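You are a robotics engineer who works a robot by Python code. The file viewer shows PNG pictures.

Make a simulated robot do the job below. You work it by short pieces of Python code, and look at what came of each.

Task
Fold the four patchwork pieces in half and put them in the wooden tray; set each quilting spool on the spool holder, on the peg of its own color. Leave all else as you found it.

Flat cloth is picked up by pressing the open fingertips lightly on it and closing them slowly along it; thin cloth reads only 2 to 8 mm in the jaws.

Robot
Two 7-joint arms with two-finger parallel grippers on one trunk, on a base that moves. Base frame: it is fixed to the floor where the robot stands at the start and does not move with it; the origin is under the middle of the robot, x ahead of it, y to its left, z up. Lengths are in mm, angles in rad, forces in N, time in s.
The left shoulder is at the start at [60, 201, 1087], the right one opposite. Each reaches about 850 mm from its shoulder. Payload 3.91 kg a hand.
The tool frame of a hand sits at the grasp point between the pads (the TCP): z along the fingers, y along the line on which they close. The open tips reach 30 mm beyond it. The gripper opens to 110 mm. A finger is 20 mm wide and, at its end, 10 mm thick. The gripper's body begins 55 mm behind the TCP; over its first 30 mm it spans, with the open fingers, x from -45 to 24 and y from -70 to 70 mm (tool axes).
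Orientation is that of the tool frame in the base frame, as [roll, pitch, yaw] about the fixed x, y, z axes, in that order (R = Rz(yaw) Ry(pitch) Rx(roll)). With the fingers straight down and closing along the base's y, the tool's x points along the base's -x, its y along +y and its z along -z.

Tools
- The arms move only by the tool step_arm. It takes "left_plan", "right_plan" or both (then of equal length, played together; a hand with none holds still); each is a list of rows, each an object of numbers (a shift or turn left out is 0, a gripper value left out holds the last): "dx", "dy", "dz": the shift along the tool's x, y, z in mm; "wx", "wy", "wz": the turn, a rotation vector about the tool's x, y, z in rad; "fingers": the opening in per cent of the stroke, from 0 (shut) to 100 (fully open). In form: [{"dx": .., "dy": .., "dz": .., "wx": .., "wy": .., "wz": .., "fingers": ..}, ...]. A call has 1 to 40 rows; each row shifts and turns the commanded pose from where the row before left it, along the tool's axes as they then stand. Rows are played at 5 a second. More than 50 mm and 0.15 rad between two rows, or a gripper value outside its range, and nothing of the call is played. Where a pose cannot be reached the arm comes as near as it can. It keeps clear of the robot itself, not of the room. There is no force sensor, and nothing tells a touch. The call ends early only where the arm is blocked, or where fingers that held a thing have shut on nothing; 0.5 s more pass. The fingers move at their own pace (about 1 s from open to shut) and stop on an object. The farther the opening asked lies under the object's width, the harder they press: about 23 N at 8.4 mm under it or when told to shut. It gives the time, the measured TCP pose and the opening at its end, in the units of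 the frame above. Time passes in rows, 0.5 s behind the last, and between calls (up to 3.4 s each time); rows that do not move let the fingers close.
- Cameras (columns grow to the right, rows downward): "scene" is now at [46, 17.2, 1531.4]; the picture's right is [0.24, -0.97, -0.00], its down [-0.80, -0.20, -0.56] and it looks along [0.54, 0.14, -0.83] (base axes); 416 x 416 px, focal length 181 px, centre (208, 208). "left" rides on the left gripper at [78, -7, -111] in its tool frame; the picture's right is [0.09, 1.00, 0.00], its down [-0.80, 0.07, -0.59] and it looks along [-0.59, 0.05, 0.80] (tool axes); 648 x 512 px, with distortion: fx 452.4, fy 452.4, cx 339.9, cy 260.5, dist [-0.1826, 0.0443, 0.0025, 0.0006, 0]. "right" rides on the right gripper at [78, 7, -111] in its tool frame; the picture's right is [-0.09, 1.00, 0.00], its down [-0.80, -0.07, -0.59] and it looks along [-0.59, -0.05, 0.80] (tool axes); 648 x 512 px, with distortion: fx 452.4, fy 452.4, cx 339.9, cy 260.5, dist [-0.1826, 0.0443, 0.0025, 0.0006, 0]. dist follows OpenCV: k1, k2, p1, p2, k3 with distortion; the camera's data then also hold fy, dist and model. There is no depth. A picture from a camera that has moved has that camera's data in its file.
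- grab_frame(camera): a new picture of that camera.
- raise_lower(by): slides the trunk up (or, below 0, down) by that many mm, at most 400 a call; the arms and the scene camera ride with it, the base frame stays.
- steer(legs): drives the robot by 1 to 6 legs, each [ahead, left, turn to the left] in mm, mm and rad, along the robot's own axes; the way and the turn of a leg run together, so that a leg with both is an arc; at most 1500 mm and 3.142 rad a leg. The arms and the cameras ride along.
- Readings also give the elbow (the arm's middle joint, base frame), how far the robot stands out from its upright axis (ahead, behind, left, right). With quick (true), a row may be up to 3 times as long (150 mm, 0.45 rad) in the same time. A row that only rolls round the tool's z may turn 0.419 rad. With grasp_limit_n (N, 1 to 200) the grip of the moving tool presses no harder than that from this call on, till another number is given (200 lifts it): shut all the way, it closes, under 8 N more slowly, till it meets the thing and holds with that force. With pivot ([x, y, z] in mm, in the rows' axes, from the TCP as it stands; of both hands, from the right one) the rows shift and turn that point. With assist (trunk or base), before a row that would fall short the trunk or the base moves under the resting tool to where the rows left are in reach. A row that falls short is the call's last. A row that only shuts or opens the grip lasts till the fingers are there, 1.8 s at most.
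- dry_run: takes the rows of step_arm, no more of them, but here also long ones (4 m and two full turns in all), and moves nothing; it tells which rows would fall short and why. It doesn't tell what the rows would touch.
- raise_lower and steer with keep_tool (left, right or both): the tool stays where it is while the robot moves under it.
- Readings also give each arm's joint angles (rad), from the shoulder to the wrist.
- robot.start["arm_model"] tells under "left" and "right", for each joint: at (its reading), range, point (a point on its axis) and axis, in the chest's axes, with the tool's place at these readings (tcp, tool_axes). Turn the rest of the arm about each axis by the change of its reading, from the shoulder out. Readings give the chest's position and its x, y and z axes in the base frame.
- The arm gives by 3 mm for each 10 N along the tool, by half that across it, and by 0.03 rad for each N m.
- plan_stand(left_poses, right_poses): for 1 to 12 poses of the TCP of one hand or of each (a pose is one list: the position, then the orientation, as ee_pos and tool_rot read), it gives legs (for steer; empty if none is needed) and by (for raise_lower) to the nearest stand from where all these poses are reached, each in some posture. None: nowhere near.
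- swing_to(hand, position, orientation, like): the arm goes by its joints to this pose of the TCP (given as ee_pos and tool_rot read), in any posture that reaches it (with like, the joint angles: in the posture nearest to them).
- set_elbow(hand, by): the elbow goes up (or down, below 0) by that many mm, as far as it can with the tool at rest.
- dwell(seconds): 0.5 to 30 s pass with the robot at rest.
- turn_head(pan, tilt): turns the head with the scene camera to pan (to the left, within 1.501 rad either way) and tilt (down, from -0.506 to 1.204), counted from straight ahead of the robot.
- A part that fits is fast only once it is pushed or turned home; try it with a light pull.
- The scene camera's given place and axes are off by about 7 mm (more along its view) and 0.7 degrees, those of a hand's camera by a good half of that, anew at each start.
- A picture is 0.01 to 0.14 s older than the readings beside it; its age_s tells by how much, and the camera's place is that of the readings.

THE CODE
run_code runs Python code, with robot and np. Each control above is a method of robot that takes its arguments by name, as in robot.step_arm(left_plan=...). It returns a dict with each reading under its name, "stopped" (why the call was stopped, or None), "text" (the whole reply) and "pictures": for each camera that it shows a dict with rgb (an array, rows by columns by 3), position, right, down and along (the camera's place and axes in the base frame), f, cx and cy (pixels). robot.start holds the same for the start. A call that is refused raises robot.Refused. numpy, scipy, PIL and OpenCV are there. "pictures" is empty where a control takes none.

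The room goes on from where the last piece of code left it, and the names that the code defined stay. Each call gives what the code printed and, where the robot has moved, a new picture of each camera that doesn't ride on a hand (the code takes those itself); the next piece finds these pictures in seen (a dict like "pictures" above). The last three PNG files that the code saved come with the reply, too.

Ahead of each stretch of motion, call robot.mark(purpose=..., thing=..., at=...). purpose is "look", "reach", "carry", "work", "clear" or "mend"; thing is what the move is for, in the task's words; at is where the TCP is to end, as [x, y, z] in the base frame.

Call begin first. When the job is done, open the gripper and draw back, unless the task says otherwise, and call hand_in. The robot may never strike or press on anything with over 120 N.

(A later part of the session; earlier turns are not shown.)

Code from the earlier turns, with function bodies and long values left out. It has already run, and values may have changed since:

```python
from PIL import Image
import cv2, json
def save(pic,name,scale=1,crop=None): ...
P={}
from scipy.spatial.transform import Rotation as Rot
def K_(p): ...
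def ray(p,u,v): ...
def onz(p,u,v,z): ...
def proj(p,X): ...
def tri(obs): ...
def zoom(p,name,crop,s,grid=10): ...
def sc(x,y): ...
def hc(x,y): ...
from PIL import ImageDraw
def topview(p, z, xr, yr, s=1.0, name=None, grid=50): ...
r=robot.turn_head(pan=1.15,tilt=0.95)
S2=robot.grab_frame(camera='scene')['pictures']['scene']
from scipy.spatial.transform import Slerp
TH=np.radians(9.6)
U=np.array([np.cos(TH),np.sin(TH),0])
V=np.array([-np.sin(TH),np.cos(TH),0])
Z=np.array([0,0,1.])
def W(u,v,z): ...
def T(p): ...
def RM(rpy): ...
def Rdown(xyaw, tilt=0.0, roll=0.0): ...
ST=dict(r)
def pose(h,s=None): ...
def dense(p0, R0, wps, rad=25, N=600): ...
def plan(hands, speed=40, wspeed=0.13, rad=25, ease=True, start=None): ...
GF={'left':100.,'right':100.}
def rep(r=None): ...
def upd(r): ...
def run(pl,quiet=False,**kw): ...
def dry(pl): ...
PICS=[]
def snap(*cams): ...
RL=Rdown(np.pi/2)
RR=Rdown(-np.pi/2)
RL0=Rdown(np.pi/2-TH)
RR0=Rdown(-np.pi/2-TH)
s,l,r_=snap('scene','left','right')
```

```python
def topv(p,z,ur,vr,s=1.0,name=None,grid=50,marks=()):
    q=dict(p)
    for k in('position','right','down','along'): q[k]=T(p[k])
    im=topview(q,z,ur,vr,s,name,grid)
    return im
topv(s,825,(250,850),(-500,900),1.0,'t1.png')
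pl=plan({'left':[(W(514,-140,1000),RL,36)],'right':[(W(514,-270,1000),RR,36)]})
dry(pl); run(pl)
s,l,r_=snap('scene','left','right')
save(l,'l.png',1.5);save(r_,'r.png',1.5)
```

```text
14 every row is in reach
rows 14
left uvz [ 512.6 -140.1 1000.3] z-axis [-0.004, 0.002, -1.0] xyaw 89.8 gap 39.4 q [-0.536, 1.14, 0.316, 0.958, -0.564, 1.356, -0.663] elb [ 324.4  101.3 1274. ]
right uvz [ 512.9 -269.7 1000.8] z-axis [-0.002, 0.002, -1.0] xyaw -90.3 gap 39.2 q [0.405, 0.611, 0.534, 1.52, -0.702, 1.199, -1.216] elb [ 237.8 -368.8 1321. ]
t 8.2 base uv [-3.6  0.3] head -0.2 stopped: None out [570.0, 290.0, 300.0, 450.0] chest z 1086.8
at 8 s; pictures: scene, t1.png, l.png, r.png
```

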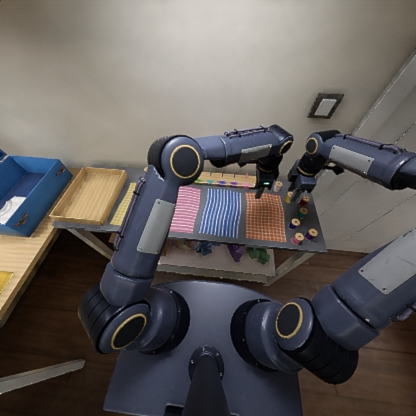

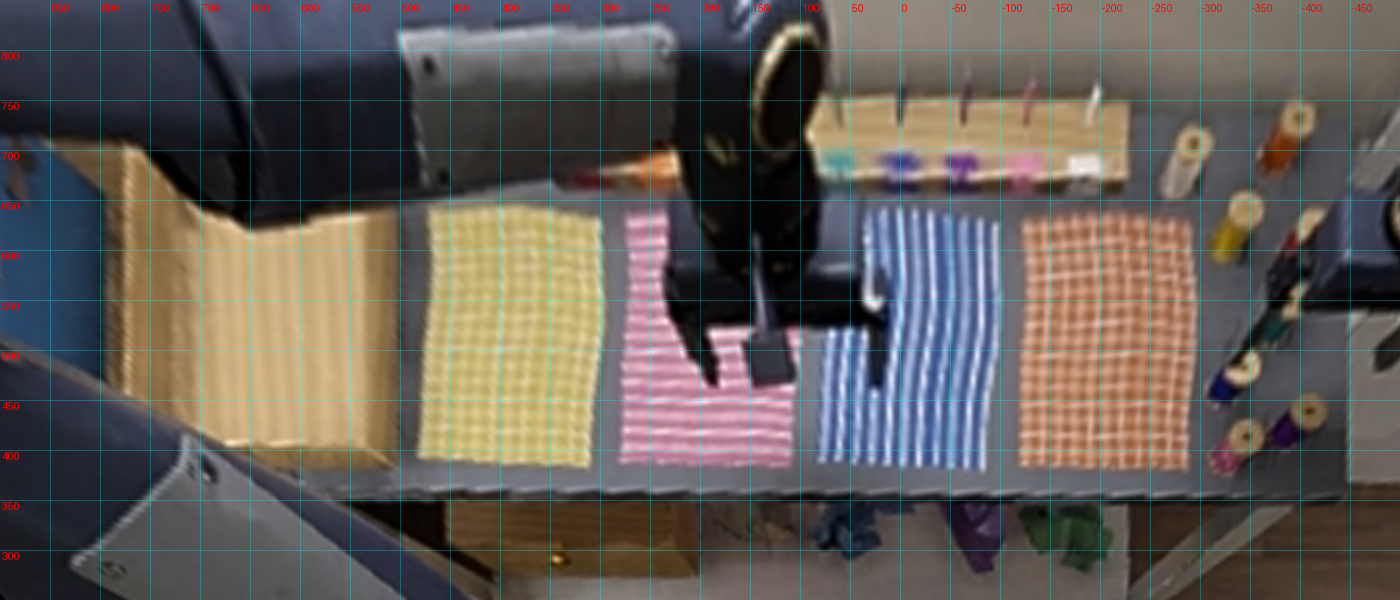

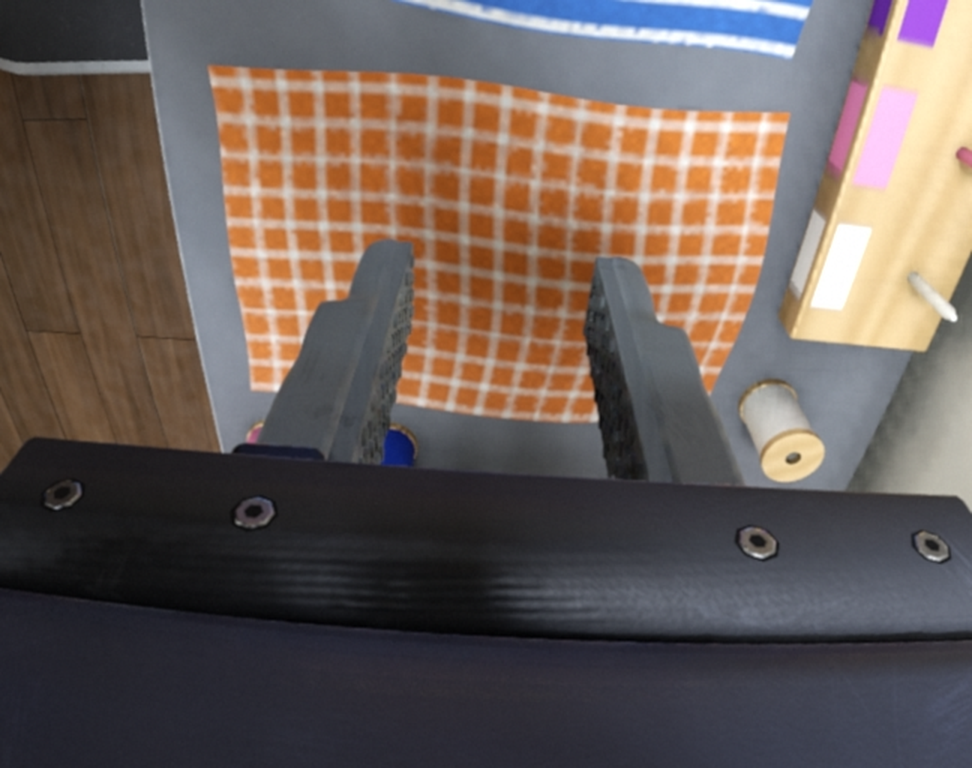

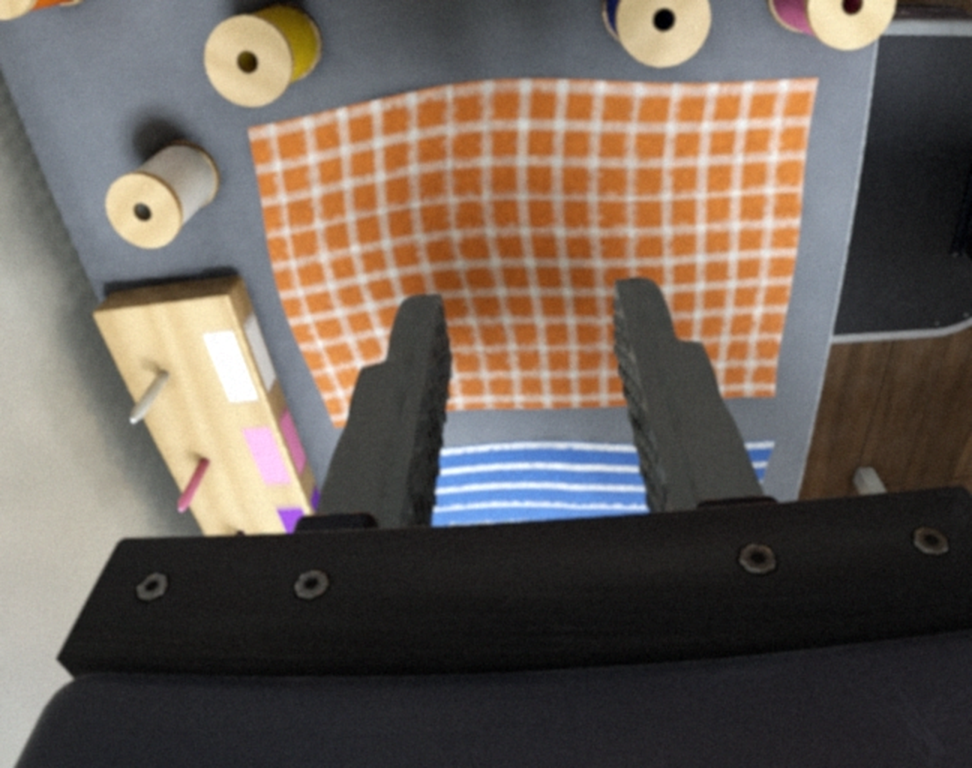

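```python
from scipy.optimize import least_squares
def hole(p,u,v,r=7):
    g=p['rgb'].astype(float)[...,:2].mean(2);u0,v0=int(round(u)),int(round(v))
    a,b=max(v0-r,0),max(u0-r,0);w=g[a:v0+r+1,b:u0+r+1]
    hi=np.percentile(w,80);lo=w.min();m=np.clip((hi-w)/(hi-lo)*2-.5,0,1)
    yy,xx=np.mgrid[:w.shape[0],:w.shape[1]]
    return (m*xx).sum()/m.sum()+b,(m*yy).sum()/m.sum()+a
OBS={}
def add(i,name,x,y,sc_=1.5,sig=0.7):
    u,v=x/sc_-.5,y/sc_-.5
    if name.startswith('h_'): u,v=hole(PICS[i],u,v);sig=.4
    OBS.setdefault(name,{})[i]=(u,v,sig)
for i,L_ in {0:[('O_NL',223,160),('B_NR',288,141),('B_NL',649,127),('P_NR',701,110)],
 3:[('O_NL',93,129),('B_NR',156,120),('B_NL',507,152),('P_NR',559,143)],
 1:[('O_NR',766,179),('h_pink',713,260),('h_blue',735,394),('h_purple',577,346)],
 4:[('O_NR',606,88),('h_pink',519,150),('h_purple',368,232),('h_blue',543,314),('h_teal',455,441)],
 6:[('O_NL',208,66),('O_FL',789,114),('O_NR',251,389),('h_white',793,458),('wl1',839,224),('wl2',871,226),('wl3',842,309),('wl4',811,307),('wtip',954,317),('pl1',884,88),('pl2',916,91),('pl3',886,189),('pl4',853,186),('hc1',790,337),('hc2',925,351)],
 7:[('O_NR',818,78),('O_FR',248,129),('O_NL',775,396),('B_NR',773,442),('h_white',143,211),('h_yellow',247,62),('h_blue',663,19),('wl1',258,399),('wl2',230,403),('wl3',203,333),('wl4',232,329),('wtip',133,420),('pl1',290,482),('pl2',266,486),('pl3',243,429),('pl4',268,425),('hc1',231,292),('hc2',94,313)]}.items():
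    for a in L_: add(i,*a)
def sheet(items,name,r=12,s=6,cols=8):
    W_=2*r*s;rows=(len(items)+cols-1)//cols
    I=Image.new('RGB',(W_*cols,W_*rows));d=ImageDraw.Draw(I)
    for k,(nm,i,u,v) in enumerate(items):
        M=np.array([[1/s,0,u-r+.5/s],[0,1/s,v-r+.5/s]])
        c=cv2.warpAffine(PICS[i]['rgb'],M,(W_,W_),flags=cv2.INTER_CUBIC|cv2.WARP_INVERSE_MAP)
        x,y=k%cols*W_,k//cols*W_;I.paste(Image.fromarray(c),(x,y))
        cx,cy=x+W_/2,y+W_/2
        for a,b in((1,0),(-1,0),(0,1),(0,-1)): d.line([cx+3*a,cy+3*b,cx+12*a,cy+12*b],fill=(0,255,0))
        d.text((x+2,y+2),f'{nm} {i}',fill=(0,0,0))
    I.save(name)
sheet([(n,i,o[0],o[1]) for n,d in OBS.items() for i,o in d.items()],'sh.png')
for i in(0,3,6,1,4,7):
    p=PICS[i];print(i,p['cam'],np.round(p['R'].T@(p['position']-p['tcp']),2).tolist(),np.round(p['R'].T@p['along'],4).tolist(),np.round(p['R'].T@p['right'],4).tolist())
```

```text
0 left [76.41, -7.68, -112.75] [-0.5895, 0.053, 0.8059] [0.0891, 0.9961, -0.0004]
3 left [76.49, -8.08, -112.94] [-0.5889, 0.0532, 0.8065] [0.0883, 0.9961, -0.0013]
6 left [77.23, -5.08, -112.83] [-0.5917, 0.0485, 0.8046] [0.0873, 0.9962, 0.0042]
1 right [78.62, 6.91, -111.93] [-0.5898, -0.0529, 0.8059] [-0.0885, 0.9961, 0.0006]
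4 right [78.49, 6.82, -111.86] [-0.5889, -0.0511, 0.8066] [-0.087, 0.9963, -0.0005]
7 right [78.19, 7.08, -111.75] [-0.5927, -0.0485, 0.804] [-0.0873, 0.9962, -0.0041]
at 8 s; pictures: sh.png
```

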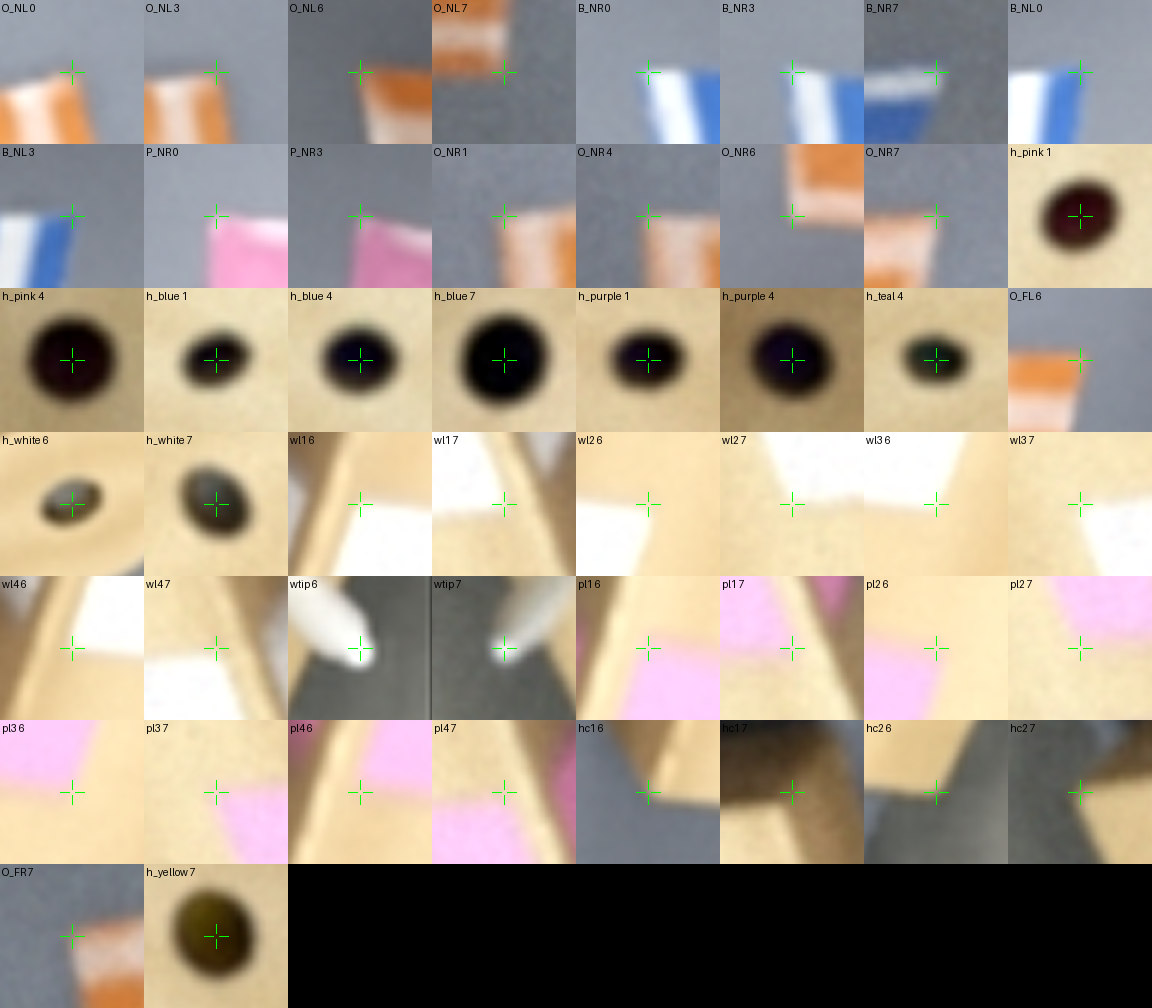

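```python
cor={('O_NL',0):(3,2),('O_NL',3):(5,2),('O_NL',6):(0,-2),('O_NL',7):(0,2),('B_NR',0):(-4,-1),('B_NR',3):(-4,-2),('B_NR',7):(5,-4),('B_NL',0):(4,-3),('B_NL',3):(4,-1),('P_NR',0):(-5,-1),('P_NR',3):(0,-2),('O_NR',1):(-4,-3),('O_NR',4):(-3,-1),('O_NR',6):(-1,5),('O_NR',7):(3,-2),('wl1',6):(-2,-2),('wl1',7):(3,4),('wl2',6):(5,2),('wl2',7):(-2,4),('wl3',6):(2,4),('wl3',7):(-2,0),('wl4',6):(-2,1),('wl4',7):(0,5),('pl1',6):(-1,-6),('pl1',7):(3,4),('pl2',6):(8,0),('pl2',7):(-2,0),('pl3',6):(1,-8),('pl3',7):(-1,-3),('pl4',6):(1,-4),('pl4',7):(4,5),('hc1',6):(3,5),('hc1',7):(-8,11),('hc2',6):(0,4),('hc2',7):(-3,-4)}
for (n,i),(a,b) in cor.items():
    u,v,sg=OBS[n][i];OBS[n][i]=(u+a/6,v+b/6,.5)
def Cmat(p):
    M=np.stack([p['right'],p['down'],p['along']],1);u_,_,vt=np.linalg.svd(M);return u_@vt
MOUNT={'left':(np.array([78,-7,-111.]),PICS[0]['R'].T@Cmat(PICS[0])),'right':(np.array([78,7,-111.]),PICS[1]['R'].T@Cmat(PICS[1]))}
CAL={'left':np.zeros(6),'right':np.zeros(6)};MODE='tcp'
def cam(p,cal=None,mode=None,e=None):
    if p['cam']=='scene': return p
    c=(cal or CAL)[p['cam']];q=dict(p)
    if (mode or MODE)=='tcp':
        m,Rm=MOUNT[p['cam']];pos=p['tcp']+p['R']@(m+c[:3]);C=p['R']@Rm@Rot.from_rotvec(c[3:]/1000).as_matrix()
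    else:
        C0=Cmat(p);pos=p['position']+p['R']@c[:3];C=C0@Rot.from_rotvec(c[3:]/1000).as_matrix()
    if e is not None: pos=pos+e[:3];C=Rot.from_rotvec(e[3:]/1000).as_matrix()@C
    q['position']=pos;q['right'],q['down'],q['along']=C.T
    return q
def BA(mode,obs=None,pe=(.4,1.0),verbose=True,planar=('O_','B_','P_','Y_','g_')):
    obs=obs or OBS
    names=[n for n,d in obs.items() if len(d)>1];ids=sorted({i for n in names for i in obs[n]})
    X0=np.array([tri([(cam(PICS[i],mode=mode),o[0],o[1]) for i,o in obs[n].items()])[0] for n in names])
    per={i:([k for k,n in enumerate(names) if i in obs[n]],np.array([obs[n][i] for n in names if i in obs[n]])) for i in ids}
    pl=[k for k,n in enumerate(names) if n.startswith(planar)];hs=[k for k,n in enumerate(names) if n.startswith('h_')]
    def un(x): return {'left':x[:6],'right':x[6:12]},x[12],x[13],x[14:14+6*len(ids)].reshape(-1,6),x[14+6*len(ids):].reshape(-1,3)
    def f(x):
        cal,zt,zh,E,X=un(x);res=[]
        for j,i in enumerate(ids):
            k,o=per[i];res.append(((proj(cam(PICS[i],cal,mode,E[j]),X[k])-o[:,:2])/o[:,2:]).ravel())
        res+= [x[:12]/np.array([3,3,3,6,6,6]*2),(E/np.array([pe[0]]*3+[pe[1]]*3)).ravel(),(X[pl,2]-zt)/.5,(X[hs,2]-zh)/.2]
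        return np.concatenate(res)
    x0=np.r_[np.zeros(12),825,872,np.zeros(6*len(ids)),X0.ravel()]
    sol=least_squares(f,x0,loss='soft_l1',f_scale=2,x_scale='jac')
    cal,zt,zh,E,X=un(sol.x);sd=np.sqrt(np.diag(np.linalg.inv(sol.jac.T@sol.jac)))
    if verbose:
        print(mode,'cost',round(sol.cost,1),'n',len(sol.fun)-len(x0),'cal',cal,'sd',sd[:14],'zt %.1f zh %.1f'%(zt,zh));print(dict(zip(ids,np.round(E,1).tolist())))
    return cal,zt,zh,dict(zip(ids,E)),dict(zip(names,X))
for m in('tcp','cam'):
    cal,zt,zh,E,X=BA(m)
    print({n:T(x).round(1).tolist() for n,x in X.items()})
```

```text
tcp cost 10.3 n 39 cal {'left': array([-5.1,  2.1,  1.8, -3.6, -1.4,  0.2]), 'right': array([ 3.8, -2.7, -1.8,  1.1, -4.4, -2.9])} sd [1.4 1.4 2.3 3.9 3.6 3.  1.  1.3 2.3 3.3 3.7 3.6 2.7 2.5] zt 821.5 zh 867.3
{0: [0.1, 0.0, -0.0, 0.0, -0.1, 0.3], 1: [0.2, 0.0, 0.0, 0.0, -0.3, -0.1], 3: [-0.1, 0.0, 0.0, 0.1, 0.1, -0.3], 4: [-0.2, -0.0, -0.0, -0.0, 0.4, 0.1], 6: [-0.0, -0.1, -0.0, -0.1, 0.1, 0.0], 7: [0.1, 0.0, 0.0, 0.1, -0.2, -0.0]}
{'O_NL': [385.3, -121.7, 821.7], 'B_NR': [380.5, -88.5, 821.3], 'B_NL': [388.5, 80.1, 821.5], 'P_NR': [381.9, 103.1, 821.5], 'O_NR': [384.5, -290.7, 821.4], 'h_pink': [394.5, -326.1, 867.3], 'h_blue': [460.5, -322.0, 867.3], 'h_purple': [419.5, -384.4, 867.3], 'h_white': [665.3, -274.1, 867.3], 'wl1': [657.2, -160.5, 843.6], 'wl2': [673.5, -159.7, 843.7], 'wl3': [674.2, -202.3, 842.9], 'wl4': [657.8, -202.5, 843.4], 'wtip': [703.8, -180.7, 880.1], 'pl1': [657.9, -101.0, 842.8], 'pl2': [673.3, -100.0, 843.0], 'pl3': [673.8, -141.6, 842.1], 'pl4': [657.8, -142.7, 843.3], 'hc1': [654.0, -220.6, 842.0], 'hc2': [728.5, -220.5, 842.4]}
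cam cost 11.5 n 39 cal {'left': array([-5.1,  0.5,  2.5, -1.9, -1.2,  2.1]), 'right': array([ 3.4, -2. , -2.4,  3.7, -7. , -0.9])} sd [1.4 1.3 2.4 3.8 3.6 3.  1.  1.3 2.4 3.4 3.8 3.5 2.8 2.7] zt 824.7 zh 869.5
{0: [-0.0, 0.2, -0.1, 0.4, 0.2, 0.2], 1: [0.2, 0.3, 0.1, 0.4, -0.4, 0.1], 3: [-0.1, 0.0, -0.0, 0.1, 0.2, -0.2], 4: [-0.1, -0.1, 0.0, -0.2, 0.1, -0.0], 6: [-0.2, -0.2, 0.1, -0.4, 0.4, -0.0], 7: [0.2, -0.1, -0.1, -0.3, -0.4, -0.2]}
{'O_NL': [384.8, -122.3, 825.0], 'B_NR': [380.1, -89.4, 824.7], 'B_NL': [388.5, 77.7, 824.7], 'P_NR': [382.0, 100.6, 824.7], 'O_NR': [383.3, -290.5, 824.5], 'h_pink': [393.4, -325.8, 869.4], 'h_blue': [459.1, -321.8, 869.5], 'h_purple': [418.2, -383.8, 869.5], 'h_white': [663.1, -274.7, 869.5], 'wl1': [655.2, -161.6, 845.9], 'wl2': [671.5, -160.8, 846.0], 'wl3': [672.0, -203.2, 845.1], 'wl4': [655.7, -203.4, 845.7], 'wtip': [701.6, -181.8, 882.0], 'pl1': [656.0, -102.4, 845.1], 'pl2': [671.3, -101.5, 845.3], 'pl3': [671.7, -142.9, 844.4], 'pl4': [655.8, -143.9, 845.6], 'hc1': [651.9, -221.4, 844.3], 'hc2': [725.9, -221.5, 844.5]}
at 8 s; pictures: none, as the robot has not moved
```

```python
CAL,ZT,ZH,E,X=BA('tcp',verbose=False)
for n,d in OBS.items():
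    if n[:2]=='O_': print(n,[T(onz(cam(PICS[i]),o[0],o[1],ZT)) for i,o in d.items()])
topv(cam(PICS[6]),ZT,(350,780),(-400,-60),2.2,'t1.png')
topv(cam(PICS[7]),ZT,(350,780),(-400,-60),2.2,'t2.png')
a=Image.open('t1.png');b=Image.open('t2.png');c=Image.new('RGB',(a.width*2,a.height));c.paste(a,(0,0));c.paste(b,(a.width,0));c.save('t3.png')
import os;os.remove('t1.png');os.remove('t2.png')
```

```text
O_NL [array([ 385.3, -122. ,  821.5]), array([ 385.7, -121.8,  821.5]), array([ 385.3, -121.7,  821.5]), array([ 384.9, -121.5,  821.5])]
O_NR [array([ 384.1, -290.6,  821.5]), array([ 385. , -290.8,  821.5]), array([ 384.6, -290.4,  821.5]), array([ 384.4, -290.9,  821.5])]
O_FL [array([ 630.8, -122. ,  821.5])]
O_FR [array([ 630.6, -290.2,  821.5])]
at 8 s; pictures: t3.png
```

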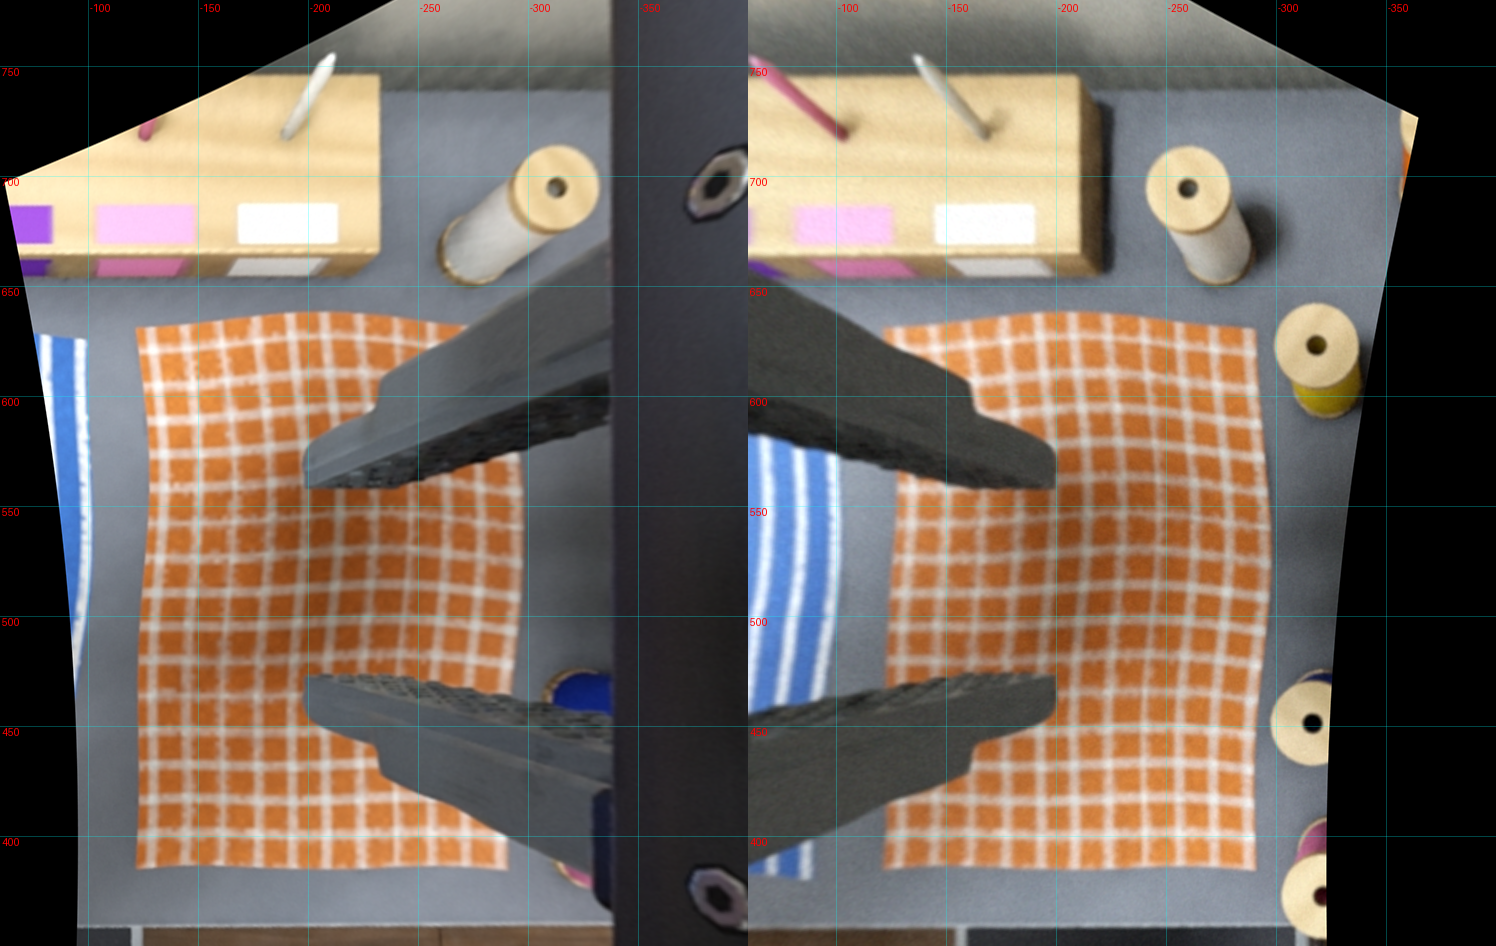

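```python
robot.mark(purpose="reach",thing="orange patchwork piece",at=W(509,-149,852).tolist())
pl=plan({'left':[(W(509,-149,900),RL),(W(509,-149,864),RL)],'right':[(W(509,-271,900),RR),(W(509,-271,864),RR)]},speed=[35,20])
run(pl)
s,l,r_=snap('scene','left','right')
def two(a,b,name,sc=1.2):
    I=Image.fromarray(np.hstack([a['rgb'],b['rgb']]));I.resize((int(I.width*sc),int(I.height*sc)),Image.LANCZOS).save(name)
two(l,r_,'lr.png')
for p in(l,r_):
    print(p['id'],np.round(p['R'].T@(p['position']-p['tcp']),2).tolist(),np.round(p['R'].T@p['along'],4).tolist(),np.round(p['R'].T@p['right'],4).tolist())
rep(robot.grab_frame(camera='left'))
```

```text
rows 6
left uvz [ 510.4 -149.   864.7] z-axis [0.004, -0.003, -1.0] xyaw 89.9 gap 39.4 q [-0.501, 1.333, 0.251, 1.028, -0.614, 1.082, -0.611] elb [ 348.2   80.  1216. ]
right uvz [ 509.2 -271.4  863.3] z-axis [0.002, -0.003, -1.0] xyaw -89.8 gap 39.2 q [0.417, 0.833, 0.391, 1.606, -0.867, 0.892, -1.117] elb [ 287.6 -375.2 1266. ]
t 9.8 base uv [-3.6  0.3] head -0.2 stopped: None out [570.0, 290.0, 300.0, 450.0] chest z 1086.8
9 [77.56, -5.18, -112.65] [-0.5928, 0.0491, 0.804] [0.0875, 0.9962, 0.0038]
10 [78.02, 7.13, -112.08] [-0.5917, -0.0488, 0.8048] [-0.0878, 0.9962, -0.0041]
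Traceback (most recent call last):
  File "code12", line 11, in <module>
    rep(robot.grab_frame(camera='left'))
    ~~~^^^^^^^^^^^^^^^^^^^^^^^^^^^^^^^^^
  File "code5", line 64, in rep
    p,R=pose(h,r); print(h,'uvz',T(p),'z-axis',np.round(T(R[:,2]),3).tolist(),'xyaw %.1f'%np.degrees(np.arctan2(R[1,0],R[0,0])-TH),'gap',r[h+'_finger_gap'],'q',r[h+'_joint angles'],'elb',T(r[h+'_elbow']))
        ~~~~^^^^^
  File "code5", line 15, in pose
    s=s or ST; return np.array(s[h+'_ee_pos'],float),RM(s[h+'_tool_rot'])
                               ~^^^^^^^^^^^^^
KeyError: 'left_ee_pos'
at 10 s; pictures: scene, lr.png
```

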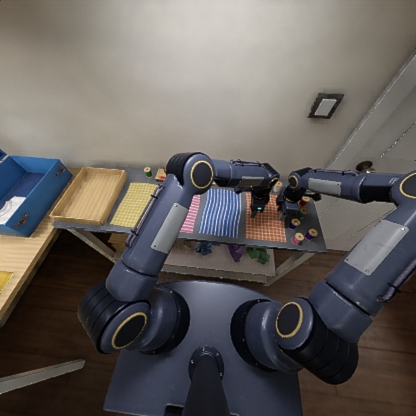

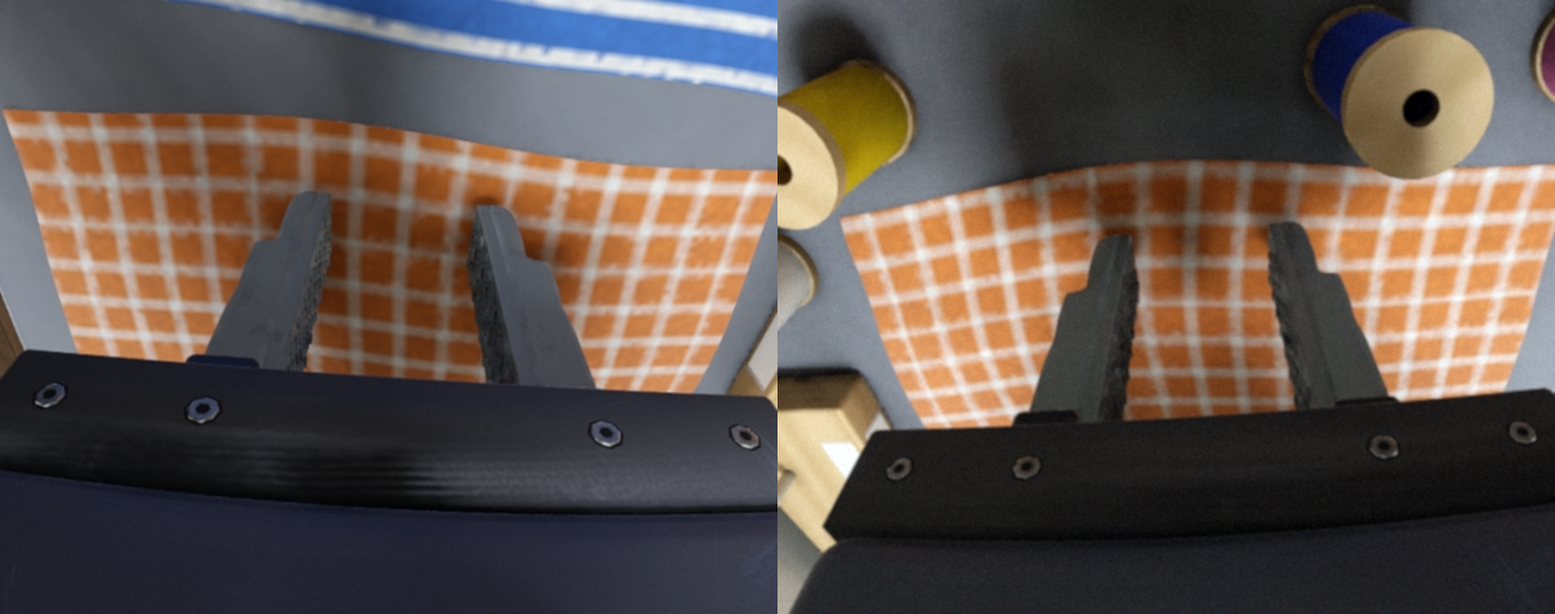

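```python
def patch(p,c,half=14,s=2):
    g=(np.arange(2*half*s)-half*s+.5)/s
    A,B=np.meshgrid(g,g,indexing='ij');pts=c+A.reshape(-1,1)*U+B.reshape(-1,1)*V
    uv=proj(p,pts).reshape(len(g),len(g),2).astype(np.float32)
    if uv.min()<1 or uv[...,0].max()>646 or uv[...,1].max()>510: return None
    return cv2.remap(p['rgb'],uv[...,0],uv[...,1],cv2.INTER_LINEAR).astype(np.float32)
def feat(im): return cv2.GaussianBlur(im[...,2]/(im.sum(2)+30),(0,0),1.5)
def match(pa,pb,c,half=13,srch=4,s=2):
    a=patch(pa,c,half,s);b=patch(pb,c,half+srch,s)
    if a is None or b is None: return None
    for im in(a,b):
        if (im.max(2)<95).mean()>.01: return None
    m=cv2.matchTemplate(feat(b),feat(a),cv2.TM_CCOEFF_NORMED);i,j=np.unravel_index(m.argmax(),m.shape)
    if m.max()<.93 or min(i,j)<1 or max(i,j)>m.shape[0]-2: return None
    di=.5*(m[i-1,j]-m[i+1,j])/(m[i-1,j]-2*m[i,j]+m[i+1,j]);dj=.5*(m[i,j-1]-m[i,j+1])/(m[i,j-1]-2*m[i,j]+m[i,j+1])
    return c+U*((i+di)/s-srch)+V*((j+dj)/s-srch)
cnt={}
for uu in np.arange(405,620,34):
  for vv in np.arange(-142,-280,-33):
    c=W(uu,vv,ZT);best={}
    for ref in(6,7,4):
        d={ref:(*proj(cam(PICS[ref]),c)[0],.5)}
        for j in(0,1,3,4,6,7,9,10):
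            if j==ref: continue
            m=match(cam(PICS[ref]),cam(PICS[j]),c)
            if m is not None: d[j]=(*proj(cam(PICS[j]),m)[0],.5 if j<9 else .8)
        if len(d)>len(best): best=d
    if len(best)>1:
        OBS[f'g_{uu}_{vv}']=best
        for j in best: cnt[j]=cnt.get(j,0)+1
print(cnt)
add(10,'h_blue',1420-777.6,107,1.2) if False else None
u_,v_=hole(PICS[10],(1420-777.6)/1.2,107/1.2,r=22);OBS['h_blue'][10]=(u_,v_,.6)
for m in('cam','tcp'): cal,zt,zh,E,X=BA(m)
```

```text
{7: 26, 0: 6, 3: 5, 6: 22, 9: 6, 4: 22, 10: 9, 1: 3}
cam cost 20.6 n 175 cal {'left': array([-5.5,  0.6,  2. , -1.3, -0.8,  3.6]), 'right': array([ 4.9, -2. , -2.1, -0.2, -8.9,  0.2])} sd [0.9 0.8 2.3 2.5 2.4 2.5 0.7 0.7 2.3 1.6 2.4 2.5 2.4 2.4] zt 823.6 zh 868.7
{0: [-0.1, 0.3, -0.0, 0.3, 0.0, 0.4], 1: [0.2, 0.2, 0.2, 0.5, -0.5, 0.1], 3: [-0.1, 0.2, -0.0, 0.4, 0.1, -0.1], 4: [0.1, -0.0, 0.2, 0.2, -0.6, 0.1], 6: [-0.1, -0.1, -0.4, 0.1, 0.3, -0.1], 7: [0.2, -0.1, -0.4, -1.0, -0.5, -0.0], 9: [-0.4, -0.2, 0.4, -0.3, 0.4, -0.3], 10: [0.1, -0.3, 0.1, -0.1, -0.3, -0.2]}
tcp cost 14.6 n 175 cal {'left': array([-5.1,  2.3,  1.6, -3.2, -1.2,  0.1]), 'right': array([ 4.8, -3.1, -1.6, -1.3, -4.4, -2.1])} sd [0.9 0.8 2.3 2.4 2.4 2.4 0.7 0.7 2.2 1.6 2.3 2.4 2.3 2.3] zt 821.2 zh 866.6
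{0: [0.1, 0.1, 0.0, 0.0, -0.2, 0.7], 1: [0.2, -0.0, -0.0, -0.1, -0.3, -0.2], 3: [-0.1, 0.1, -0.0, 0.3, 0.3, -0.3], 4: [-0.1, 0.0, -0.0, 0.1, 0.2, 0.6], 6: [0.0, -0.1, -0.1, -0.1, 0.2, -0.2], 7: [0.0, 0.1, -0.1, -0.1, 0.0, 0.1], 9: [-0.2, 0.0, 0.1, -0.0, 0.2, -0.2], 10: [0.1, -0.2, 0.1, -0.1, -0.2, -0.5]}
at 10 s; pictures: none, as the robot has not moved
```

```python
CAL,ZT,ZH,E,X=BA('tcp',verbose=False)
def toolray(p,u,v):
    o,d=ray(cam(p),u,v);return p['R'].T@(o-p['tcp']),p['R'].T@d
for i,pts in {0:[(258,236),(748,273)],6:[(412,243),(597,258)],1:[(298,309),(765,271)],7:[(442,296),(617,281)]}.items():
    o,d1=toolray(PICS[i],*hc(*pts[0]));o,d2=toolray(PICS[i],*hc(*pts[1]));g=PICS[i]['gap']
    k=g/(d2[1]/d2[2]-d1[1]/d1[2]);print(i,o+d1/d1[2]*k,o+d2/d2[2]*k)
CMD={h:pose(h) for h in('left','right')}
def go(hands,quiet=False,test=False,kw={},**k):
    pl=plan(hands,start=CMD,**k)
    if test: return dry(pl)
    r=run(pl,quiet=True,**kw)
    for h,w in hands.items():
        Rn=CMD[h][1]
        for x in w:
            if len(x)>1 and x[1] is not None: Rn=x[1]
        CMD[h]=(np.array(w[-1][0],float),Rn) if not r['stopped'] else pose(h)
    if not quiet: print('rows',len(next(iter(pl.values()))));rep()
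    return r
def err(h):
    p,R=pose(h);return T(p-CMD[h][0]),T(Rot.from_matrix(R@CMD[h][1].T).as_rotvec()*1000)
robot.mark(purpose="reach",thing="orange patchwork piece",at=W(509,-149,850).tolist())
for z in(855,852.5,850):
    go({'left':[(W(509,-149,z),RL)],'right':[(W(509,-271,z),RR)]},speed=6,quiet=True)
    print(z,err('left'),err('right'))
    if min(err('left')[0][2],err('right')[0][2])>1.3: break
```

```text
0 [ 10.2 -55.2  26.9] [10.7 54.8 26.9]
6 [ 12.6 -20.3  22.7] [12.5 19.1 22.7]
1 [  9.7 -54.3  26.4] [10.5 55.7 26.4]
7 [ 12.  -18.6  22. ] [12.5 20.6 22. ]
855 (array([-0. , -0.2, -0.2]), array([ 4. , -1.6,  3.6])) (array([ 0.7, -0.1,  0. ]), array([ 5. , -0.4,  3.2]))
852.5 (array([-0.4, -0.2,  0.1]), array([ 4. , -1.6,  3.6])) (array([0.5, 0. , 0.6]), array([ 5. , -0.4,  3.2]))
850 (array([-0.6, -0.3,  1.2]), array([ 2. , -1.6,  3.7])) (array([0.3, 0.1, 1. ]), array([ 5. , -0.4,  3.2]))
at 12 s; pictures: scene
```

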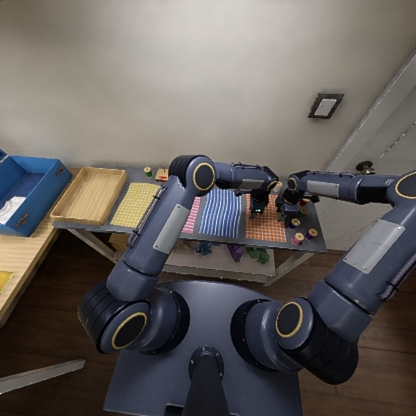

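```python
z=848.5
go({'left':[(W(509,-149,z),RL)],'right':[(W(509,-271,z),RR)]},speed=6,quiet=True)
print(z,err('left'),err('right'))
l,r_=snap('left','right');two(l,r_,'lr.png')
```

```text
848.5 (array([-0.6, -0.3,  2.6]), array([ 2. , -1.6,  3.7])) (array([0.3, 0.2, 2.4]), array([ 5. , -0.4,  3.2]))
at 12 s; pictures: scene, lr.png
```

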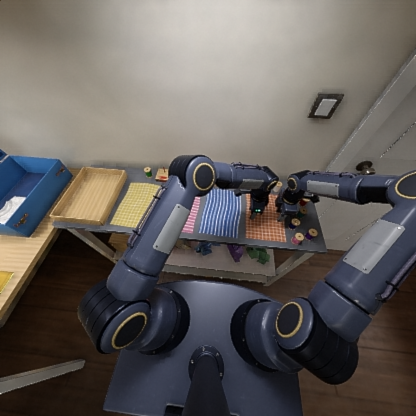

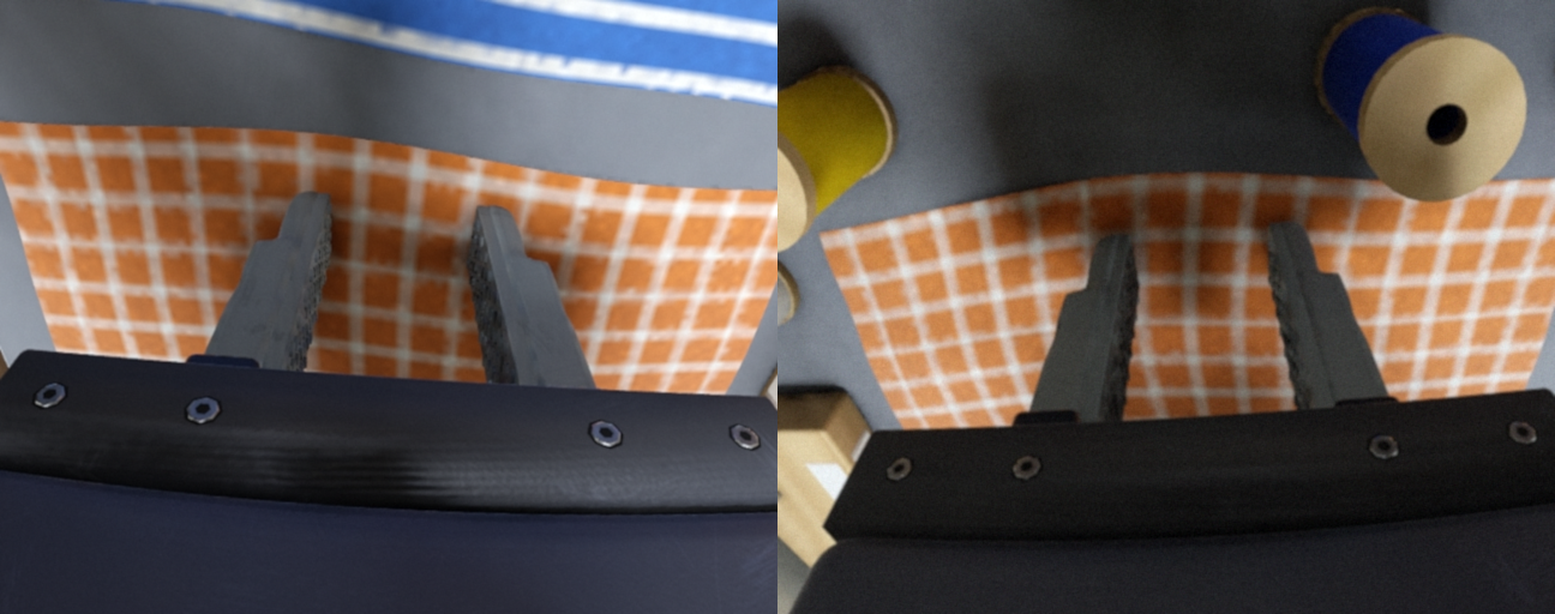

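```python
robot.mark(purpose="work",thing="orange patchwork piece",at=W(509,-149,851).tolist())
rows=[{'fingers':float(f)} for f in(32,28,24,20,16,12,8,4,0,0)]
run({'left_plan':rows,'right_plan':rows})
print(err('left'),err('right'))
s,l,r_=snap('scene','left','right');two(l,r_,'lr.png')
```

```text
rows 10
left uvz [ 507.8 -149.6  851.1] z-axis [-0.006, -0.0, -1.0] xyaw 90.4 gap 1.8 q [-0.499, 1.361, 0.246, 1.016, -0.611, 1.072, -0.604] elb [ 350.5   75.6 1207. ]
right uvz [ 509.1 -270.7  850.9] z-axis [0.0, 0.002, -1.0] xyaw -89.9 gap 4.8 q [0.419, 0.86, 0.379, 1.597, -0.878, 0.869, -1.112] elb [ 293.5 -375.2 1258. ]
t 20.9 base uv [-3.6  0.3] head -0.2 stopped: None out [570.0, 290.0, 300.0, 450.0] chest z 1086.8
(array([-1.2, -0.6,  2.6]), array([-0. ,  5.6,  6.7])) (array([0.1, 0.3, 2.4]), array([ 2. , -0.4,  1.2]))
at 21 s; pictures: scene, lr.png
```

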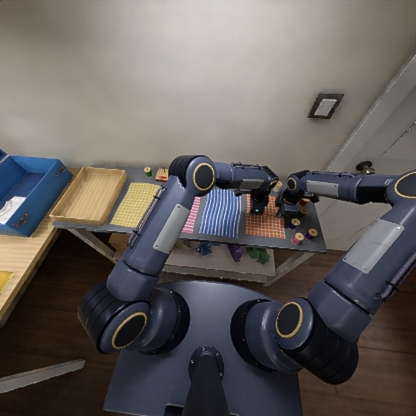

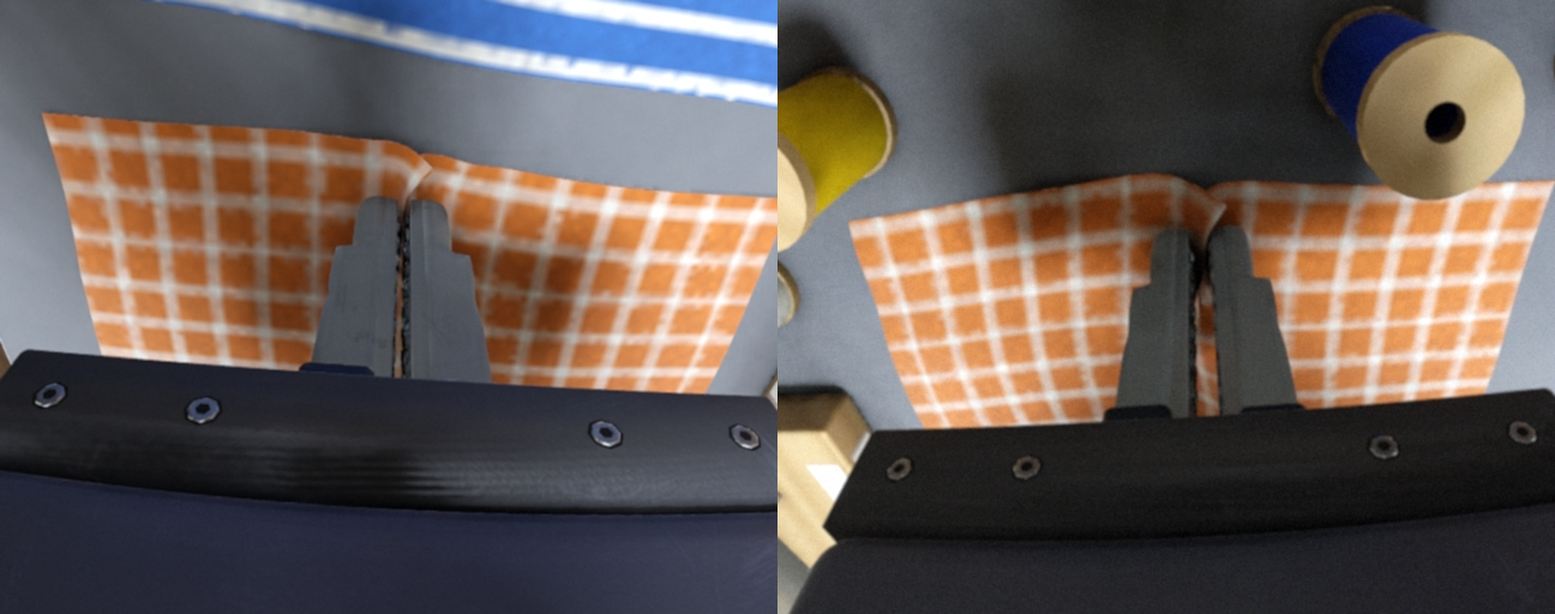

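```python
robot.mark(purpose="work",thing="orange patchwork piece",at=W(509,-149,1030).tolist())
go({'left':[(W(509,-149,880),RL),(W(509,-149,1030),RL)],'right':[(W(509,-271,880),RR),(W(509,-271,1030),RR)]},speed=[12,22])
s,l,r_=snap('scene','left','right');two(l,r_,'lr.png')
zoom(s,'s1.png',(200,150,335,260),8)
```

```text
rows 11
left uvz [ 508.6 -149.5 1030.7] z-axis [-0.004, 0.003, -1.0] xyaw 90.4 gap 1.8 q [-0.571, 1.126, 0.326, 0.894, -0.553, 1.435, -0.651] elb [ 317.4   95.4 1280. ]
right uvz [ 508.9 -271.5 1030.6] z-axis [-0.004, 0.002, -1.0] xyaw -89.9 gap 2.0 q [0.393, 0.559, 0.539, 1.497, -0.66, 1.26, -1.251] elb [ 224.4 -364.5 1333. ]
t 23.7 base uv [-3.6  0.3] head -0.2 stopped: None out [570.0, 290.0, 300.0, 440.0] chest z 1086.8
at 24 s; pictures: scene, lr.png, s1.png
```

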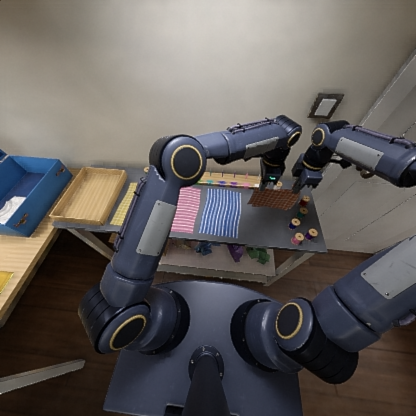

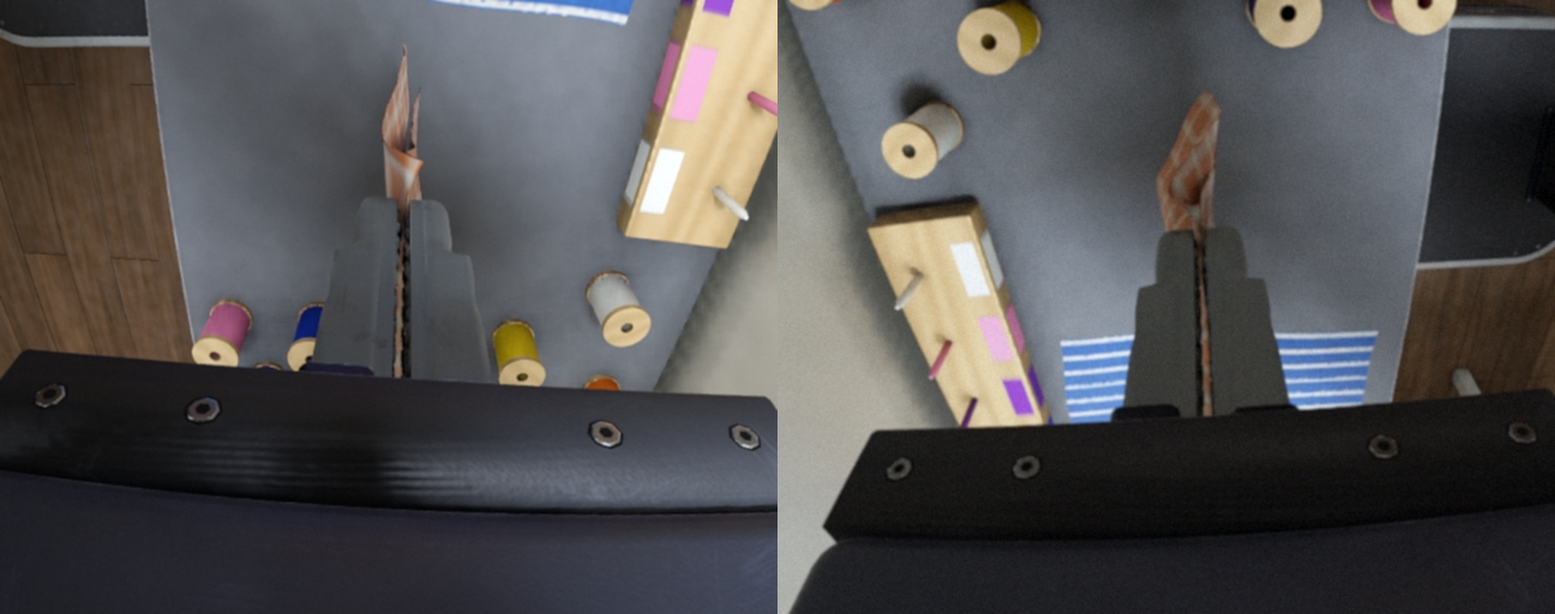

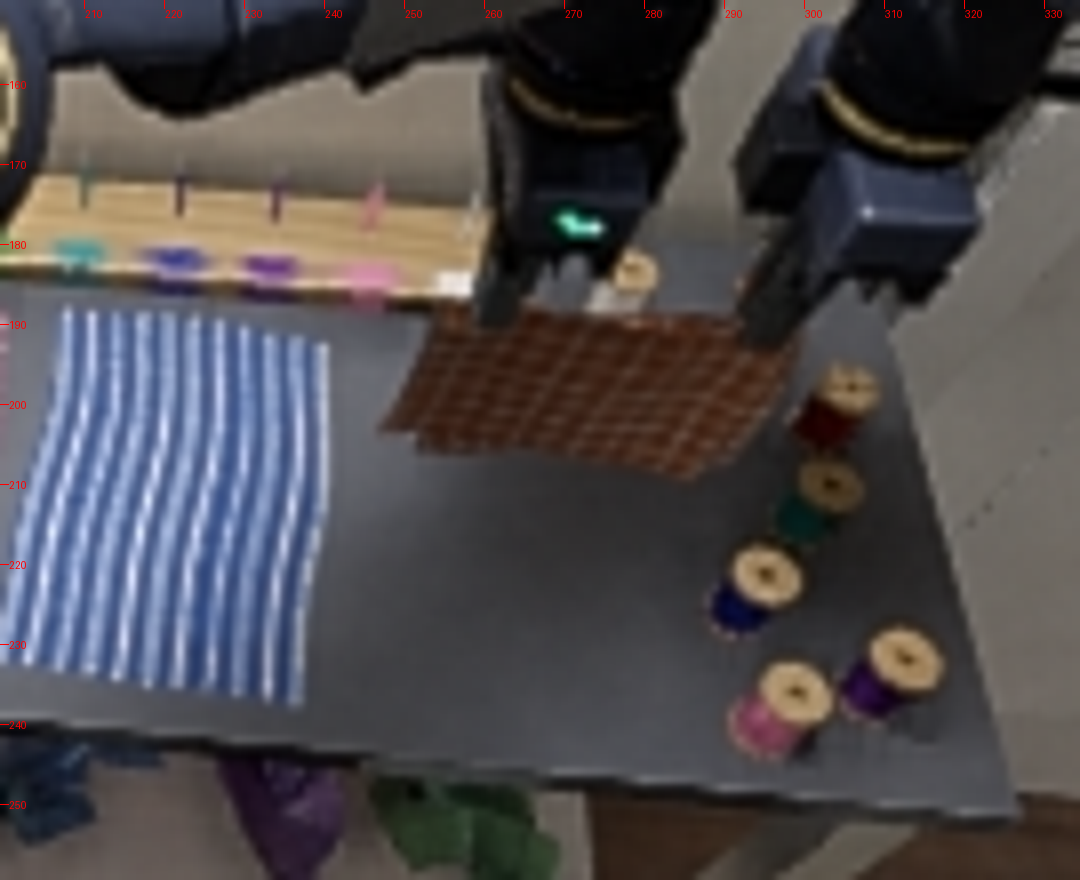

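```python
zoom(s,'s1.png',(30,150,150,245),10)
topv(s,821,(250,850),(350,1000),1.6,'t1.png')
for z in(821,866): 
    print(z,[T(onz(s,*q,z)) for q in[(82,167),(126,169.5),(103,222),(49,217)]])
```

```text
821 [array([726.2, 779.8, 821. ]), array([731.1, 528.6, 821. ]), array([399.7, 515.7, 821. ]), array([400.7, 772.9, 821. ])]
866 [array([683.2, 730.7, 866. ]), array([687.8, 495.4, 866. ]), array([377.4, 483.3, 866. ]), array([378.4, 724.3, 866. ])]
at 24 s; pictures: s1.png, t1.png
```

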